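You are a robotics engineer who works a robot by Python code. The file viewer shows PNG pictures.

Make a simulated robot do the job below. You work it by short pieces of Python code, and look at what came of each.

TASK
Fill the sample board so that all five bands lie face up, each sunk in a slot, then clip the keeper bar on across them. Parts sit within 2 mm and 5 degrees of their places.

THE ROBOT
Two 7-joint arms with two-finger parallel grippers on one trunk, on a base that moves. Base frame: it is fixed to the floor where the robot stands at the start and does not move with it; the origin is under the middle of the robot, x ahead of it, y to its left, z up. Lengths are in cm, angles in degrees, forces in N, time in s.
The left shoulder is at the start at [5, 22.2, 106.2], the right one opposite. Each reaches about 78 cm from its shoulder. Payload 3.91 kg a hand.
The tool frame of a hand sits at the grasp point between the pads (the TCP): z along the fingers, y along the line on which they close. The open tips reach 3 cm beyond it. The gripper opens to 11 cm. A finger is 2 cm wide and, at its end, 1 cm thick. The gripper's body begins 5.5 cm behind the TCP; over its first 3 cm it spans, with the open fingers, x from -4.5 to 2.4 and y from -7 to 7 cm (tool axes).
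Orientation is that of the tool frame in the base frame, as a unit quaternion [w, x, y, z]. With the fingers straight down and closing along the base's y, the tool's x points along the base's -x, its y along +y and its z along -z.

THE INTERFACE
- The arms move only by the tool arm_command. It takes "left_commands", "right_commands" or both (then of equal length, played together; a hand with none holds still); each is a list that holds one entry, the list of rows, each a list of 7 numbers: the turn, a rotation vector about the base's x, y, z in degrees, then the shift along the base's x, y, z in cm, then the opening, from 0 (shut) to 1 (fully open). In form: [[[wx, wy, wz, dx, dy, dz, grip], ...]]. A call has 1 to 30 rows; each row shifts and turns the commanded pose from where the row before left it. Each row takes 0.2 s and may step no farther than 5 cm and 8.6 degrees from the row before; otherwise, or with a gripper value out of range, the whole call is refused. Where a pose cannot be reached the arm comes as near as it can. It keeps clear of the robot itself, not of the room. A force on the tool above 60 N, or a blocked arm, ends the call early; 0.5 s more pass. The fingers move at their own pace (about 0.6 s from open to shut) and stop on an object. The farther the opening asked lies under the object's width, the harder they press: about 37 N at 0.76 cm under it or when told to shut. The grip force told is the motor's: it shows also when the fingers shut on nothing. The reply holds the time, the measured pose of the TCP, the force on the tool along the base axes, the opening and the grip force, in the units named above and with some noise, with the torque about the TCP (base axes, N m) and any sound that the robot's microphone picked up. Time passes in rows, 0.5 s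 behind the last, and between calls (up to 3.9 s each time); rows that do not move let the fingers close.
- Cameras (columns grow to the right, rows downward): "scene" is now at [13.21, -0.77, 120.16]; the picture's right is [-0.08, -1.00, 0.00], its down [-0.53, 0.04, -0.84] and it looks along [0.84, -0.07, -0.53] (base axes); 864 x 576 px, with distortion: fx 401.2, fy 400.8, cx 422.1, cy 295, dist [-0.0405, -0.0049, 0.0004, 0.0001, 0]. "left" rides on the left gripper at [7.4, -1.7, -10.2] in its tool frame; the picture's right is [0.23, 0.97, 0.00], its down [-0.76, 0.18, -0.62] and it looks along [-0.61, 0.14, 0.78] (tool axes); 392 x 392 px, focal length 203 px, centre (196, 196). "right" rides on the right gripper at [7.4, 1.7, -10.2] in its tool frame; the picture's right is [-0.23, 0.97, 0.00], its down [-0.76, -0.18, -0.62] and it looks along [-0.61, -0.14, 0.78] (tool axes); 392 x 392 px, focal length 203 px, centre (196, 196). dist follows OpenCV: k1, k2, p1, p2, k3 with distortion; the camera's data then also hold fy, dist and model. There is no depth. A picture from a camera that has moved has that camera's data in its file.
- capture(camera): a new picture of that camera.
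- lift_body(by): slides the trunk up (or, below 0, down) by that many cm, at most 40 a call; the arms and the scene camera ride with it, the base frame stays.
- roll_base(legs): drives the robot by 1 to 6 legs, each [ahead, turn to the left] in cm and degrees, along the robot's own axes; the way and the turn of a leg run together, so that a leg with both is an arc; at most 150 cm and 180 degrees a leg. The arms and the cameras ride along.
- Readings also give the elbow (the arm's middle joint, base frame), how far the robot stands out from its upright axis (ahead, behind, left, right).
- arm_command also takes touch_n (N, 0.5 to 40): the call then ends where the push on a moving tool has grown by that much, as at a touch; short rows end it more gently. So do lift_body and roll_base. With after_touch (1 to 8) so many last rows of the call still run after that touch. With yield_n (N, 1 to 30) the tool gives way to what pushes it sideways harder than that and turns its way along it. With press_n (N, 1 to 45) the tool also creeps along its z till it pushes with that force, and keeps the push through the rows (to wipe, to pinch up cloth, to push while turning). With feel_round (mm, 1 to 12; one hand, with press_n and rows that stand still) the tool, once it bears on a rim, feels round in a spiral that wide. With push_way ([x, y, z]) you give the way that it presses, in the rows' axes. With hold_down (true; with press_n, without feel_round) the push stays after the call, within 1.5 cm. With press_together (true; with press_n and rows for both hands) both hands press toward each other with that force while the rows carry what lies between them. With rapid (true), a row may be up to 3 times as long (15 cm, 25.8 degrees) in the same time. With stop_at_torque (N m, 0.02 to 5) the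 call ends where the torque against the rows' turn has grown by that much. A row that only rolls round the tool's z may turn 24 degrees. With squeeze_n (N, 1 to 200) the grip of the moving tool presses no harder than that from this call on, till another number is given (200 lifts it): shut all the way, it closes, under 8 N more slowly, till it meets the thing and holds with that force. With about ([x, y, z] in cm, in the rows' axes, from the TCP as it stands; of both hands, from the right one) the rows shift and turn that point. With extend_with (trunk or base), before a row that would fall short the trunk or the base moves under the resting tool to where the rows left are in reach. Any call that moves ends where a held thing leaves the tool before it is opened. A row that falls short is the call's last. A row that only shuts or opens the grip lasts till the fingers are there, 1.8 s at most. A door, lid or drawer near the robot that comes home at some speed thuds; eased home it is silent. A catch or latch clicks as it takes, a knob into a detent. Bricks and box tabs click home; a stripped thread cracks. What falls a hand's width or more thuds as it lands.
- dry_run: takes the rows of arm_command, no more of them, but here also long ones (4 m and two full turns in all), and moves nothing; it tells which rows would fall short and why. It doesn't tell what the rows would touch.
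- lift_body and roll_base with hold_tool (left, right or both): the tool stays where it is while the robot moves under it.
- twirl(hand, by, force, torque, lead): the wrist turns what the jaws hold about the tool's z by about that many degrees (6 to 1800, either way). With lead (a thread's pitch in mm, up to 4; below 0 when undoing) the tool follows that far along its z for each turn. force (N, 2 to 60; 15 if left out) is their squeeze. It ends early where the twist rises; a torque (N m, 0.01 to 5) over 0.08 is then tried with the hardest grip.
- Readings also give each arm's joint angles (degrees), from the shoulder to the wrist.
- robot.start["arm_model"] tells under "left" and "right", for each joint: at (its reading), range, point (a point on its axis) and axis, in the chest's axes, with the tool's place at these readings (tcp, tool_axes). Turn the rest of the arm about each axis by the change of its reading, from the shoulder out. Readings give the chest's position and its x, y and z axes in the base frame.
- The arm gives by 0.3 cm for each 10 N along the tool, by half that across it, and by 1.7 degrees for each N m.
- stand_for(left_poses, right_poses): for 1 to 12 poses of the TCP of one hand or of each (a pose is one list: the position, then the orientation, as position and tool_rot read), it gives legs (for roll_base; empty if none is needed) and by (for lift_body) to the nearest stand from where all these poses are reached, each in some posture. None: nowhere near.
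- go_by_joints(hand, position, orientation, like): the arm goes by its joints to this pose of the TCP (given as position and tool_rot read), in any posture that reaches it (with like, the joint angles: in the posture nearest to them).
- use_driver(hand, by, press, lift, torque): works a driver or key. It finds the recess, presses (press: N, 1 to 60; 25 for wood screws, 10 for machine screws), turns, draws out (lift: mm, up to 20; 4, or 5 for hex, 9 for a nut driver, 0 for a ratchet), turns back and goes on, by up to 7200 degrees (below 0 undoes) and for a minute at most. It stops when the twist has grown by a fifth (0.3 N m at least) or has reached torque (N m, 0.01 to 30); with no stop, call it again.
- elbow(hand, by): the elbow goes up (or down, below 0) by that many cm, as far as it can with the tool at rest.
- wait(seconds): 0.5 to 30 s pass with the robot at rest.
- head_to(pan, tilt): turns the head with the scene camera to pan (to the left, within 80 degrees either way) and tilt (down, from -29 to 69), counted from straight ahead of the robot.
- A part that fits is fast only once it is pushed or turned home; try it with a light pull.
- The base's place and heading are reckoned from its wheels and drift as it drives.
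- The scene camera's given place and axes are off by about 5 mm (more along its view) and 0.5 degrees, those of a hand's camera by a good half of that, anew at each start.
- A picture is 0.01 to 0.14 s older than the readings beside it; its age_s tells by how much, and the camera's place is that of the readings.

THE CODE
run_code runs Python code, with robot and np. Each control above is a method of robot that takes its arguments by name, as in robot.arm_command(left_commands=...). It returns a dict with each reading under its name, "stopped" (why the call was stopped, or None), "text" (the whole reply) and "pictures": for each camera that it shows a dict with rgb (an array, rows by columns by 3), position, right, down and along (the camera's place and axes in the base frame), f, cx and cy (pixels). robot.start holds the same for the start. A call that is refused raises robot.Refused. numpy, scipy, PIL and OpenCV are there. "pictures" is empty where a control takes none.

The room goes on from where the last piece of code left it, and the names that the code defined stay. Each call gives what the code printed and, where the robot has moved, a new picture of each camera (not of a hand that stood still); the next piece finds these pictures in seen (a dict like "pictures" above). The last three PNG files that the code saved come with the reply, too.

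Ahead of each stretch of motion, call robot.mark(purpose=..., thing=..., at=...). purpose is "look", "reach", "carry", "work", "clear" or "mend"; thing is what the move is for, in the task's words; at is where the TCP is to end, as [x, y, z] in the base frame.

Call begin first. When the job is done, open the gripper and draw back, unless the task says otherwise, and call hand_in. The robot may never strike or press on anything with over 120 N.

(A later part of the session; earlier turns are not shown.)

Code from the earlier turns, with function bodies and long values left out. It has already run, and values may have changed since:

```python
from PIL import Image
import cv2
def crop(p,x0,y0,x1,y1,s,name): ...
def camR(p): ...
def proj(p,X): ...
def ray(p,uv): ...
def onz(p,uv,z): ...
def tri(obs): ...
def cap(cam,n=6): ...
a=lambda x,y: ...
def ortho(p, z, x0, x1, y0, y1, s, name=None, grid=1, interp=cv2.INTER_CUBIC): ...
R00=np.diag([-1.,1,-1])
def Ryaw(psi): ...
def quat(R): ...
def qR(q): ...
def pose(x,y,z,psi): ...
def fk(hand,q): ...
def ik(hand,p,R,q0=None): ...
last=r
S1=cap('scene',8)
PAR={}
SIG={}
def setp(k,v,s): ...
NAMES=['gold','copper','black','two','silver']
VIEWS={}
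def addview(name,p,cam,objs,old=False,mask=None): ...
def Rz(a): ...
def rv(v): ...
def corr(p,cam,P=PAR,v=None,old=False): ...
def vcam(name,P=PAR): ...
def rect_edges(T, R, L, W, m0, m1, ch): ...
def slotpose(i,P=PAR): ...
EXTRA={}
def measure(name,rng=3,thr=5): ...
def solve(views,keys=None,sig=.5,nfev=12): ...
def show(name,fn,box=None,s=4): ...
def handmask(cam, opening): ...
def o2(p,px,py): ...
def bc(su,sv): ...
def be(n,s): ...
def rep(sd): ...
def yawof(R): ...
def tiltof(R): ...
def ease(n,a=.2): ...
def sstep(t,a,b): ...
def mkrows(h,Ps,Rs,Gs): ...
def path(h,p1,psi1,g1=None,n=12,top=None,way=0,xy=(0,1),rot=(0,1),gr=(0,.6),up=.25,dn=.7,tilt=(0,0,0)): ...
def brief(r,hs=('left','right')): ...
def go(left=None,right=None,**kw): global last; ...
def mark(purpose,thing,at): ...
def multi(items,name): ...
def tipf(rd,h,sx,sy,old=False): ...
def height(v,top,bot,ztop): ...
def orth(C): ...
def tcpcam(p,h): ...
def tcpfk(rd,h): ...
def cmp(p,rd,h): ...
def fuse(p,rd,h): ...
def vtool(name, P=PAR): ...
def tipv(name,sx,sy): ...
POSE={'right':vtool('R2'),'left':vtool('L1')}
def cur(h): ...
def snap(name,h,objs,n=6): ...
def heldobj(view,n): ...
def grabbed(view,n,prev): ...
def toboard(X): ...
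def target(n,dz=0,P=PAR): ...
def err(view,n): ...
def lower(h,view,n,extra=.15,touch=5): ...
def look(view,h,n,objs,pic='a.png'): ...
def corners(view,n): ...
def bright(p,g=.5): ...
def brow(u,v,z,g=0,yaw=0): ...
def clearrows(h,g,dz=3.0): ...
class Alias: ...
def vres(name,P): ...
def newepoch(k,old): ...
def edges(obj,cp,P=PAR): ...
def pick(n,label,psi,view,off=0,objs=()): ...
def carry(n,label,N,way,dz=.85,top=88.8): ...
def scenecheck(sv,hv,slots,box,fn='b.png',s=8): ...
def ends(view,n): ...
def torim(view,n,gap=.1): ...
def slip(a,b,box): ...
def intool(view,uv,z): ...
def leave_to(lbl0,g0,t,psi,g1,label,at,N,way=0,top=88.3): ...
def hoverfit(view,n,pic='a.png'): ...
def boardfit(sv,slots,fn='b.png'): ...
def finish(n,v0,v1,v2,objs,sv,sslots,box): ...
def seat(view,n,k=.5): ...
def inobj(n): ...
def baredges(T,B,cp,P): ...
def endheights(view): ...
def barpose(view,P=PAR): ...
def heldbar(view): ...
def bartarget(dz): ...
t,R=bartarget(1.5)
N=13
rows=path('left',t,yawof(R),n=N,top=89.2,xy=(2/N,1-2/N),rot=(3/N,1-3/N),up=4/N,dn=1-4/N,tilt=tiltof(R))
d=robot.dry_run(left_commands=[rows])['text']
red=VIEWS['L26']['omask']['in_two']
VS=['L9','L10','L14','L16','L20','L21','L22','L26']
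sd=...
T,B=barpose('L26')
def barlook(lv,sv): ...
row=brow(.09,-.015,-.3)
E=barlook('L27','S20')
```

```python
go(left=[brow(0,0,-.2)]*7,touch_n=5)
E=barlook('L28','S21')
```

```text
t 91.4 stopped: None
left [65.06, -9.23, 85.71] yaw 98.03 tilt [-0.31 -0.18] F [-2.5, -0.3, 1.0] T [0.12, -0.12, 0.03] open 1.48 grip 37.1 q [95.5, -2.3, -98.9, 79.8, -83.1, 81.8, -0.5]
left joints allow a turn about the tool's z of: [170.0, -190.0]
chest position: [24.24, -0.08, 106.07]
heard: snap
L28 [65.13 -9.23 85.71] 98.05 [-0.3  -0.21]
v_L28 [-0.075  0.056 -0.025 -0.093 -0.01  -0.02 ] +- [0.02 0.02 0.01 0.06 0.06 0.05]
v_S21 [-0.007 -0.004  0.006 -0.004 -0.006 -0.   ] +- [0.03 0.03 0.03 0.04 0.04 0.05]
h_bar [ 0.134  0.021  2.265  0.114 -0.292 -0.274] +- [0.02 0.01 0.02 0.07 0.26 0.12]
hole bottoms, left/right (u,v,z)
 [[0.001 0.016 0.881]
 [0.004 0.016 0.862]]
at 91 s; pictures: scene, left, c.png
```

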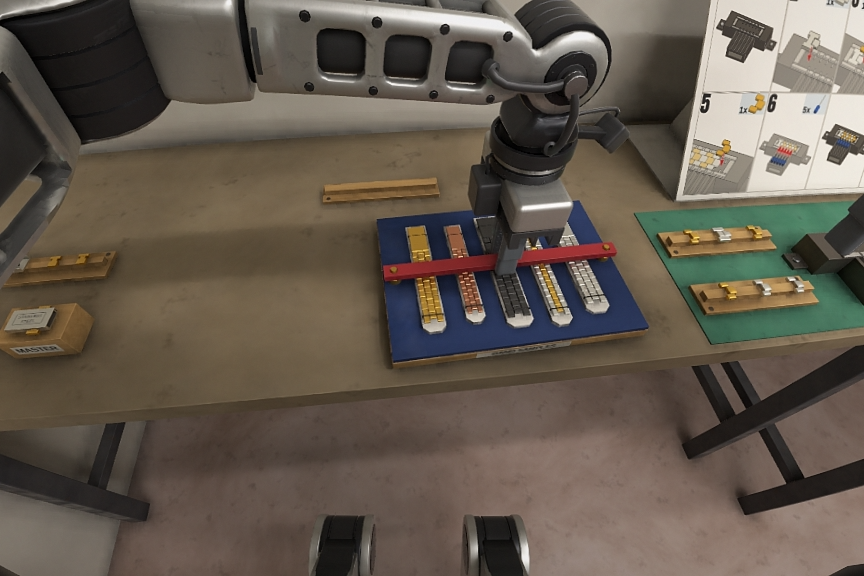

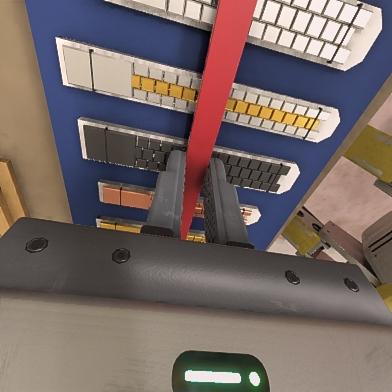

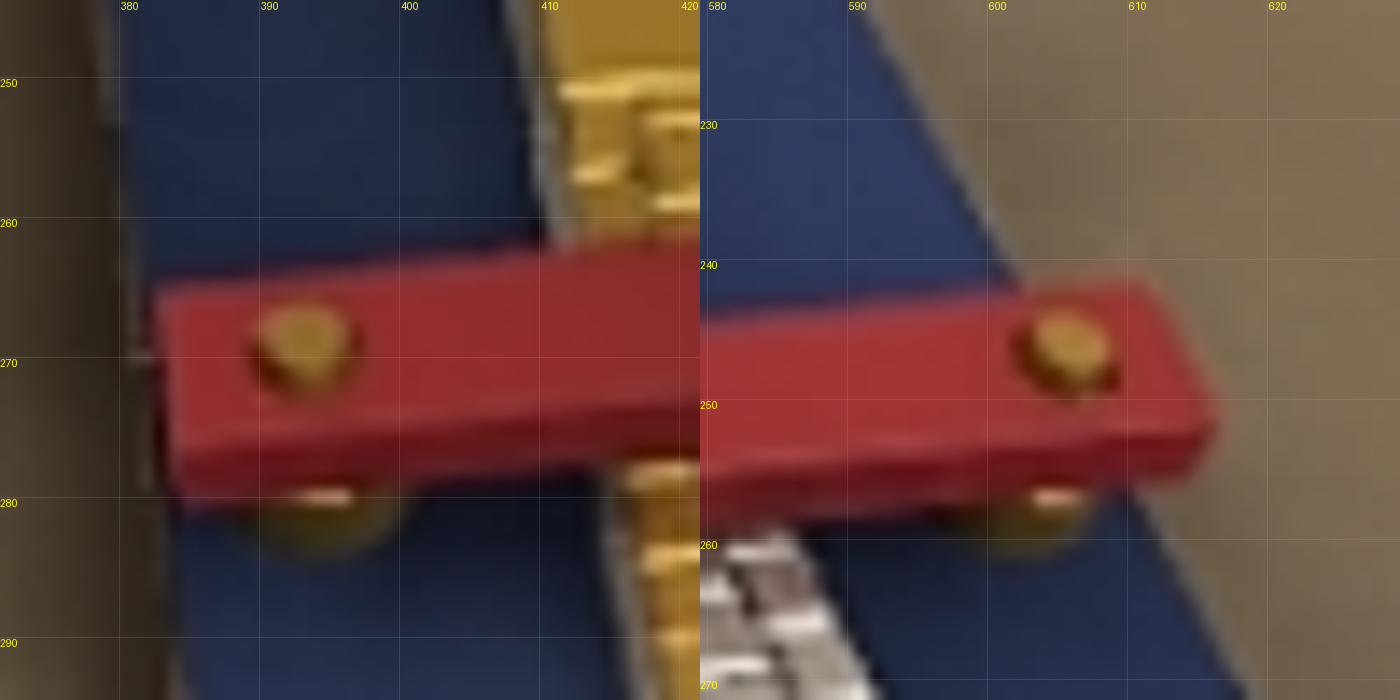

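```python
mark('work','keeper bar',POSE['left'][0]-[0,0,.05])
go(left=[brow(-.02,0,-.15)]+[brow(0,0,-.15)]*5,touch_n=18)
E=barlook('L29','S22')
```

```text
t 93.3 stopped: stopped in row 6 (left hand): the force on the tool changed by as much as was asked; the commanded pose now lies on the row's line, as far along as the tool got
left [65.07, -9.23, 85.71] yaw 98.03 tilt [-0.24 -0.1 ] F [-3.4, 0.6, 2.4] T [0.08, -0.09, 0.06] open 1.48 grip 37.1 q [95.4, -2.3, -98.8, 79.6, -83.0, 81.9, -0.6]
left joints allow a turn about the tool's z of: [170.0, -170.0]
chest position: [24.22, -0.08, 106.05]
stopped in row 6 (left hand): the force on the tool changed by as much as was asked; the commanded pose now lies on the row's line, as far along as the tool got
L29 [65.16 -9.2  85.67] 98.04 [-0.27 -0.05]
v_L29 [-0.046  0.067 -0.066 -0.047 -0.002 -0.027] +- [0.02 0.02 0.01 0.06 0.06 0.05]
v_S22 [-0.007 -0.007  0.008 -0.004 -0.006  0.007] +- [0.03 0.03 0.03 0.04 0.04 0.05]
h_bar [ 0.133  0.022  2.264  0.087 -0.317 -0.264] +- [0.02 0.01 0.02 0.07 0.26 0.12]
hole bottoms, left/right (u,v,z)
 [[ 0.005  0.017  0.879]
 [-0.004  0.017  0.861]]
at 93 s; pictures: scene, c.png
```

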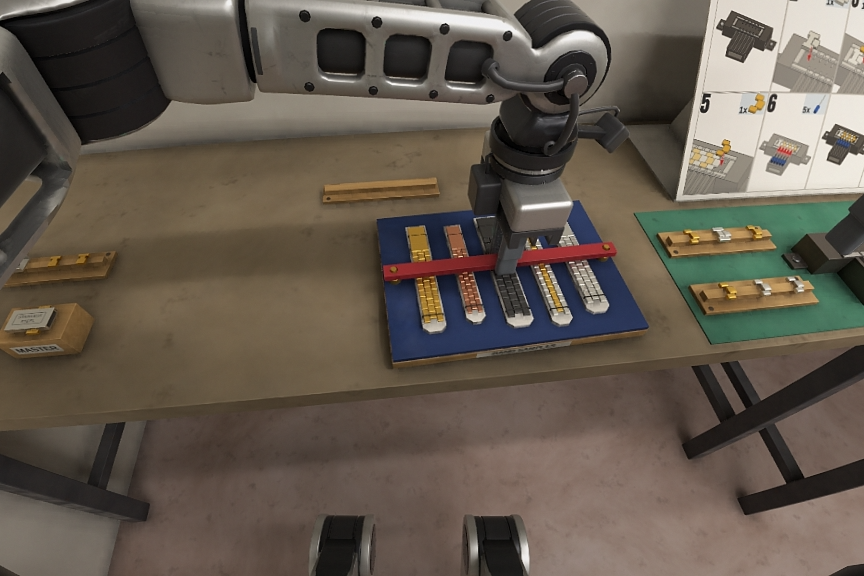

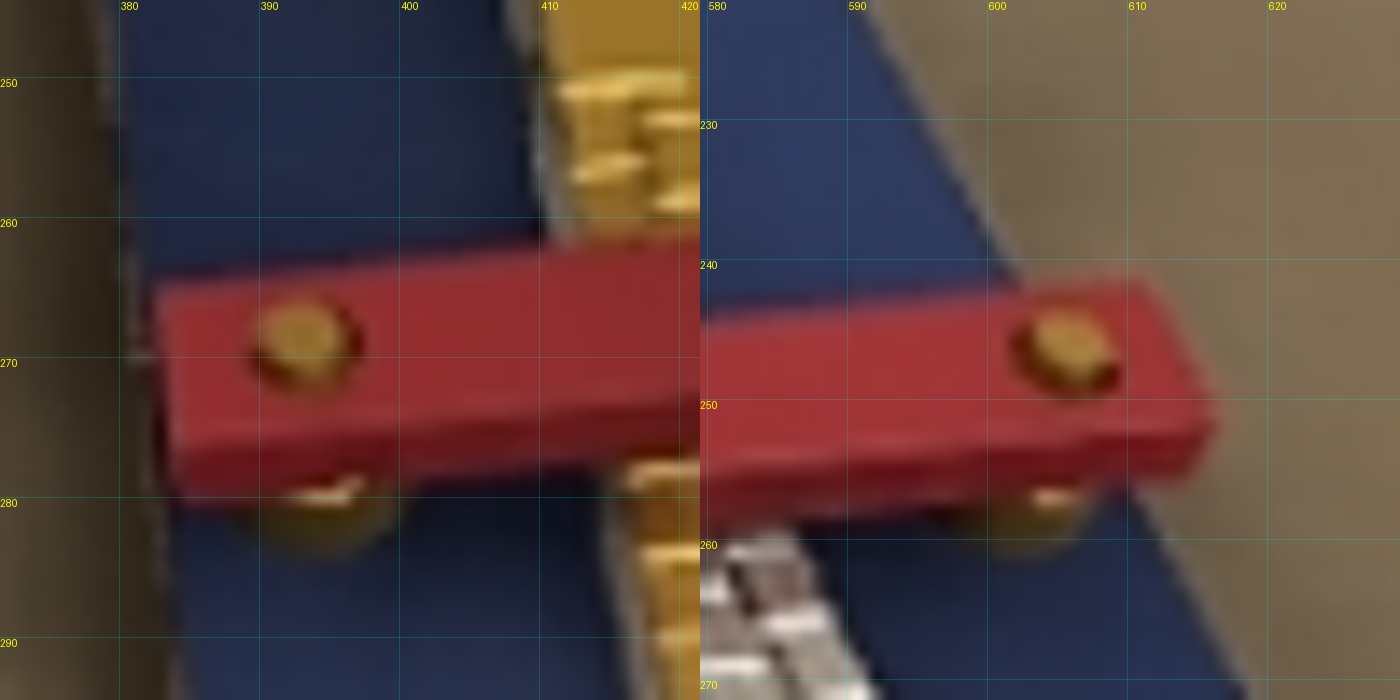

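```python
mark('work','keeper bar',POSE['left'][0]+[0,0,.1])
go(left=[brow(-.03,0,.09),brow(0,0,.08),brow(0,0,.08),brow(0,0,0),brow(0,0,0)],touch_n=10)
E=barlook('L30','S23')
```

```text
t 94.4 stopped: None
left [65.07, -9.23, 85.71] yaw 98.03 tilt [-0.24 -0.1 ] F [-0.6, -0.9, -5.8] T [0.01, -0.11, 0.03] open 1.48 grip 37.1 q [95.4, -2.3, -98.8, 79.8, -83.0, 81.9, -0.5]
left_mean force: [-0.77, -0.59, -5.1]
right_mean force: [0.05, 0.2, 0.06]
left joints allow a turn about the tool's z of: [170.0, -170.0]
chest position: [24.28, -0.1, 106.06]
L30 [65.15 -9.2  85.68] 98.05 [-0.27 -0.05]
v_L30 [-0.053  0.066 -0.063 -0.045  0.013 -0.017] +- [0.02 0.02 0.01 0.06 0.06 0.05]
v_S23 [-0.008 -0.006  0.003 -0.002 -0.006 -0.001] +- [0.03 0.03 0.03 0.04 0.04 0.05]
h_bar [ 0.138  0.021  2.265  0.088 -0.309 -0.252] +- [0.02 0.01 0.02 0.07 0.26 0.12]
hole bottoms, left/right (u,v,z)
 [[ 0.004  0.012  0.875]
 [-0.002  0.012  0.866]]
at 94 s; pictures: scene, c.png
```

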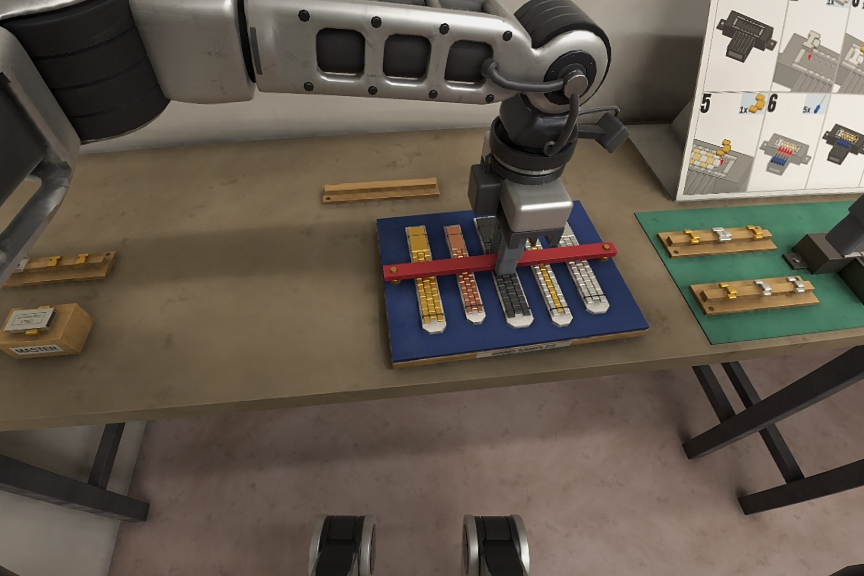

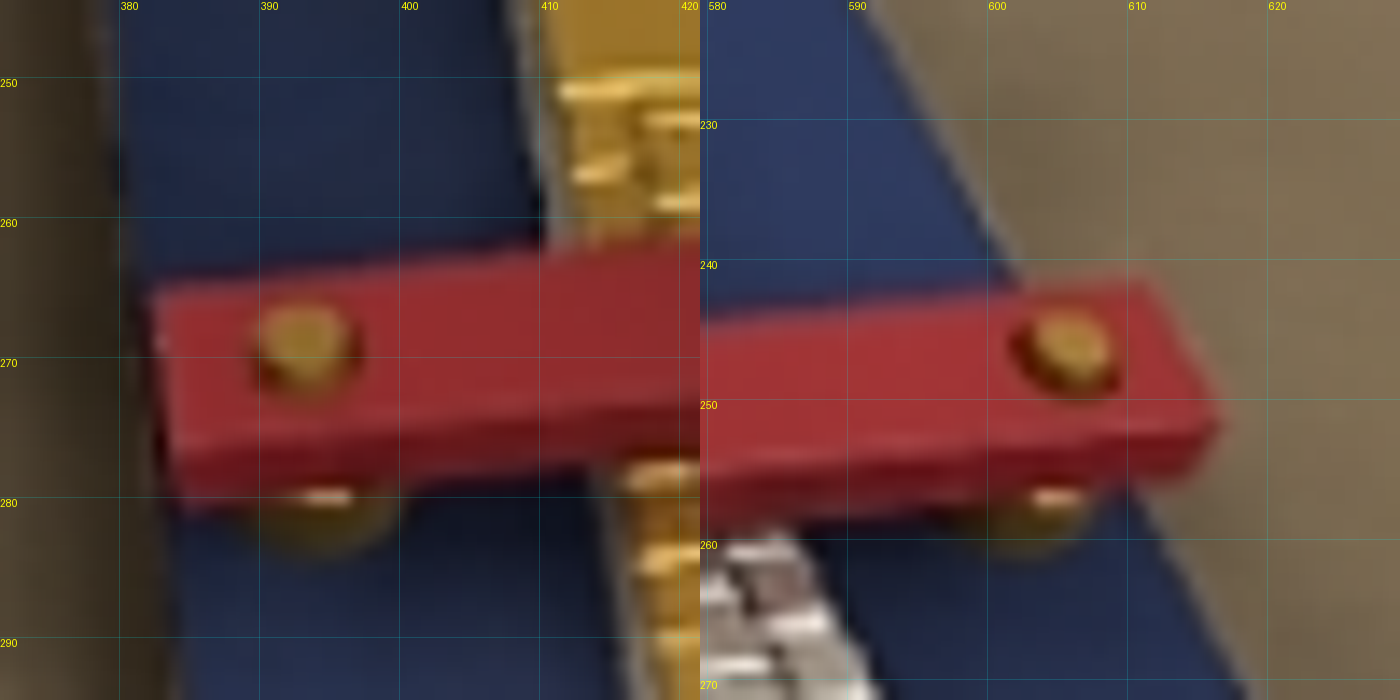

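```python
park=[58,18,99]
rows=clearrows('left',.22,3.5);rows+=path('left',park,98,1.0,n=11,gr=(0,1))
d=robot.dry_run(left_commands=[rows])['text'];print(d);assert d.startswith('every')
mark('clear','keeper bar',park);go(left=rows)
boardfit('S24',[]);solve(['S24'],['v_S24']);endheights('S24')
F=VIEWS['S24']['p']
for uv in((393.3,269.5),(605.7,246.9)):print(toboard(onz(vcam('S24'),uv,PAR['zb'][0]+1.58)).round(2))
Image.fromarray(np.vstack([S1['rgb'][120:400],F['rgb'][120:400]]).astype(np.uint8)).resize((1555,1008),Image.LANCZOS).save('a.png')
```

```text
every row is in reach
t 98.2 stopped: None
left [57.89, 18.03, 99.12] yaw 98.19 tilt [0.05 0.41] F [0.5, -0.8, 0.1] T [0.0, -0.01, -0.01] open 10.77 grip 0.1 q [110.8, 52.7, -87.5, 123.2, -68.6, 98.8, -9.2]
left joints allow a turn about the tool's z of: [160.0, -200.0]
chest position: [24.26, -0.08, 106.09]
board moved [-0.007  0.002 -0.021]
gold top above board at square, round end [np.float64(0.52), np.float64(0.43)]
copper top above board at square, round end [np.float64(0.56), np.float64(0.45)]
black top above board at square, round end [np.float64(0.48), np.float64(0.25)]
two top above board at square, round end [np.float64(0.46), np.float64(0.41)]
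silver top above board at square, round end [np.float64(0.4), np.float64(0.26)]
[[ 0.07 12.14  1.58]]
[[  0.07 -12.24   1.58]]
at 98 s; pictures: scene, left, b.png, a.png
```

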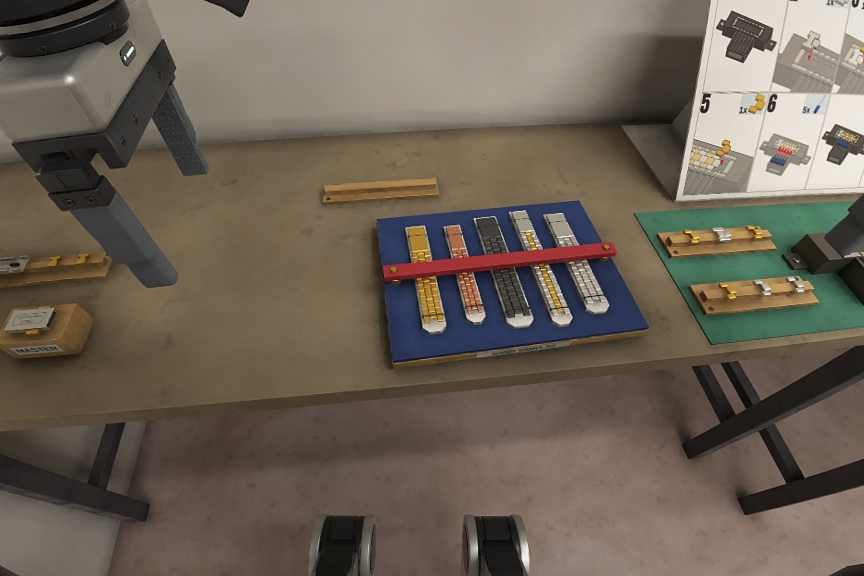

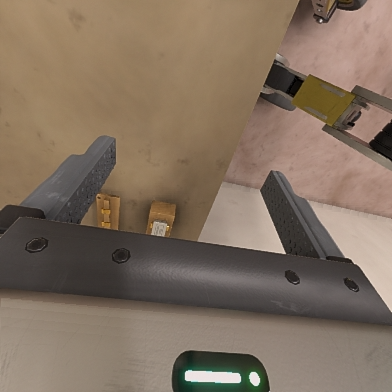

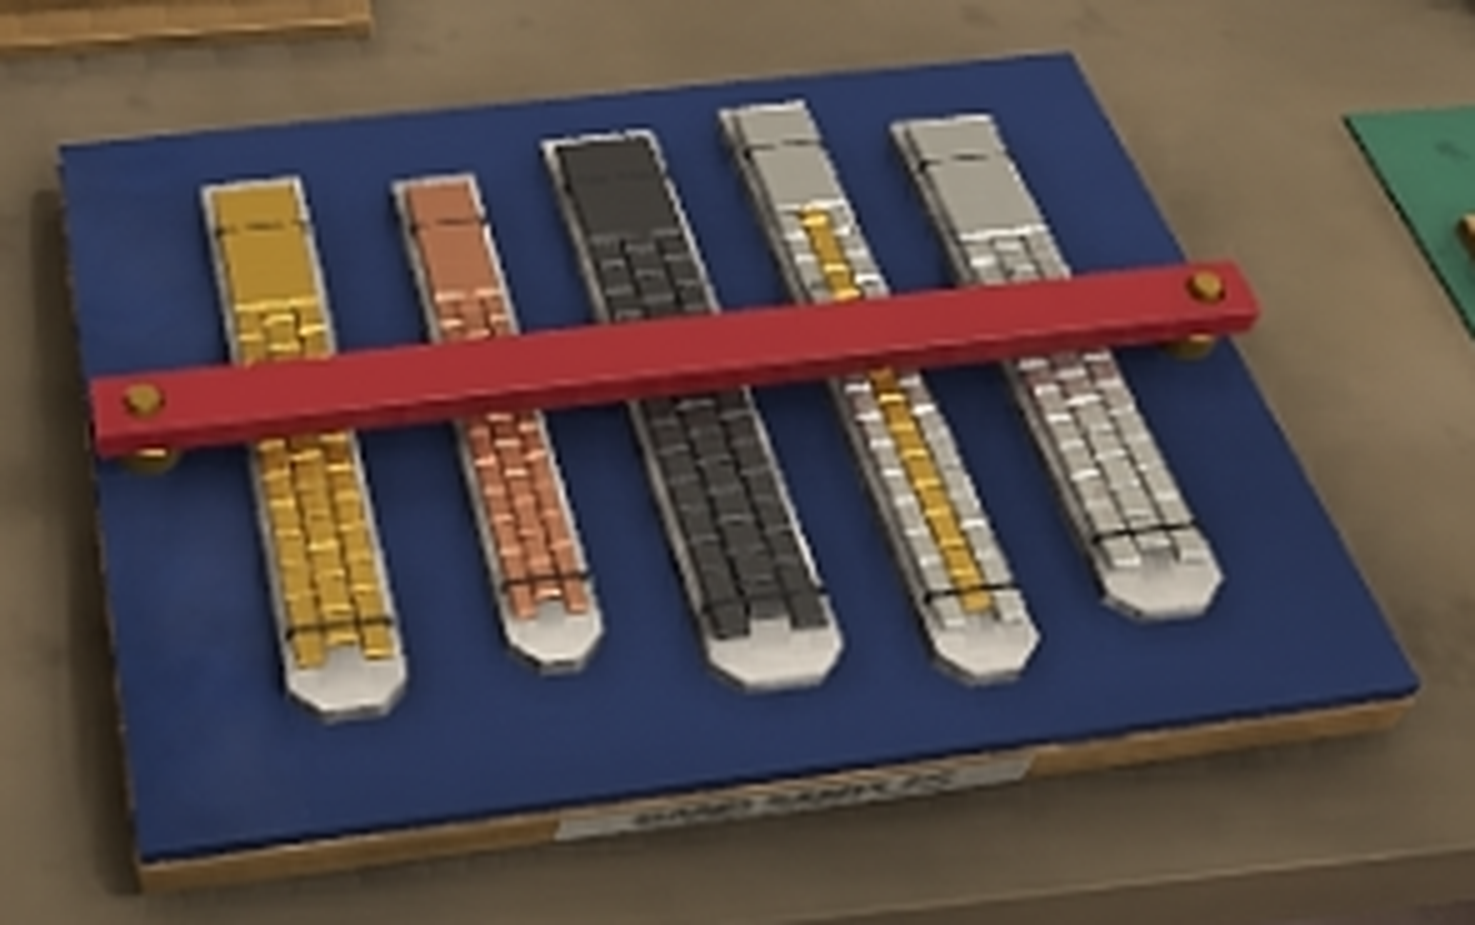

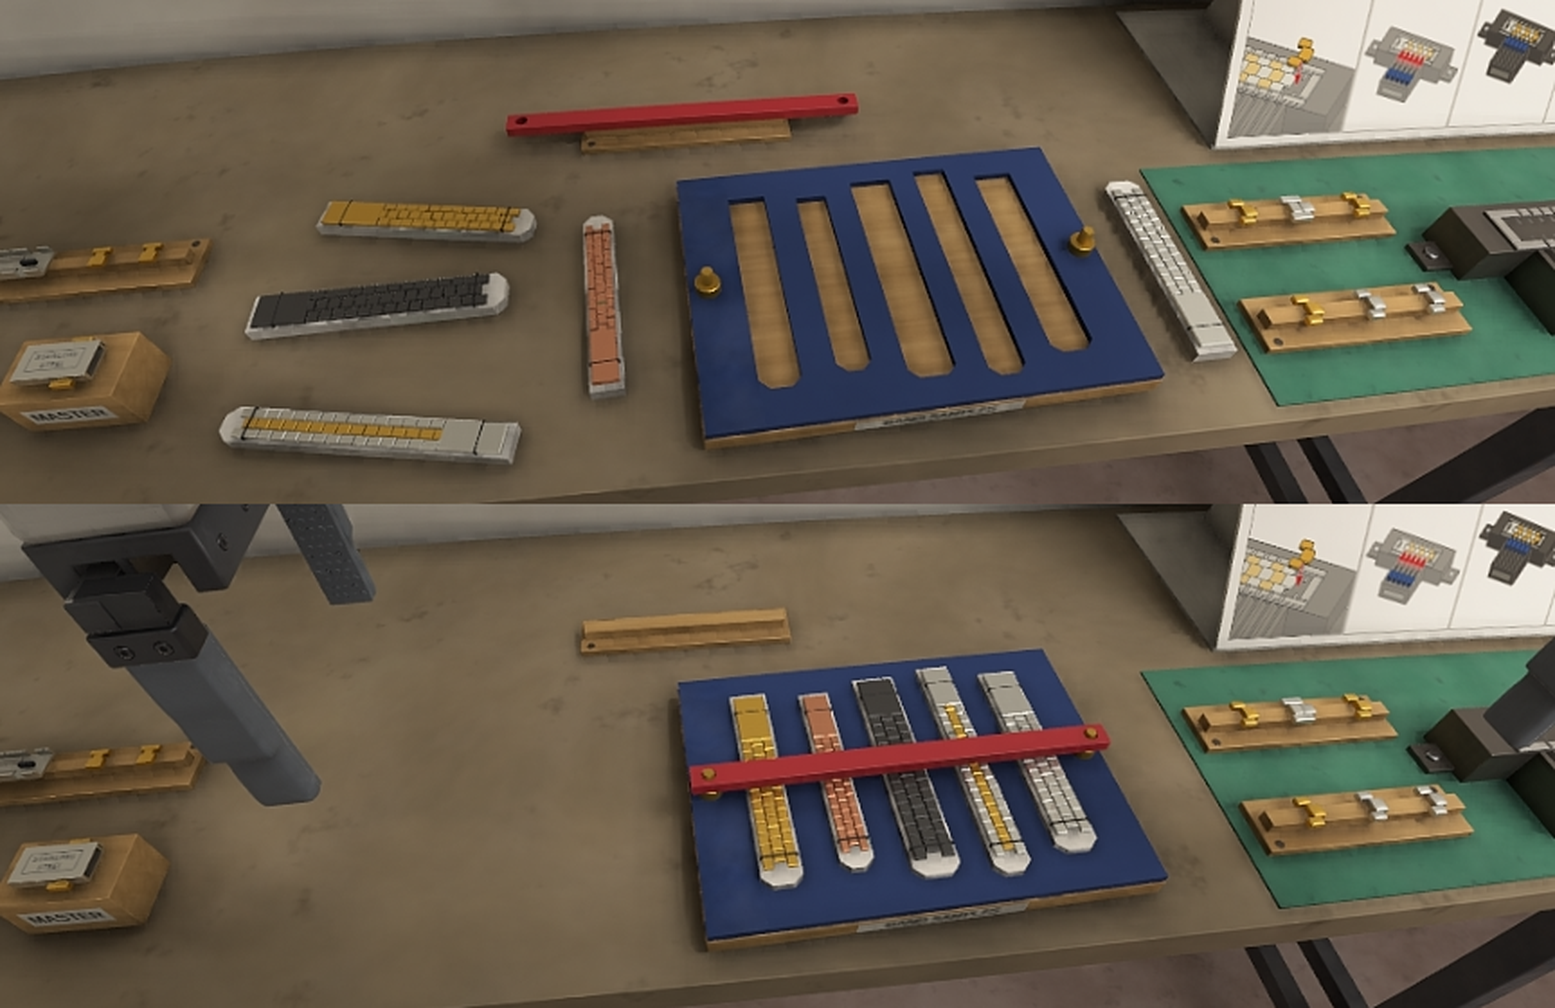

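Request:
hand_in()

```text
Handed in.
```

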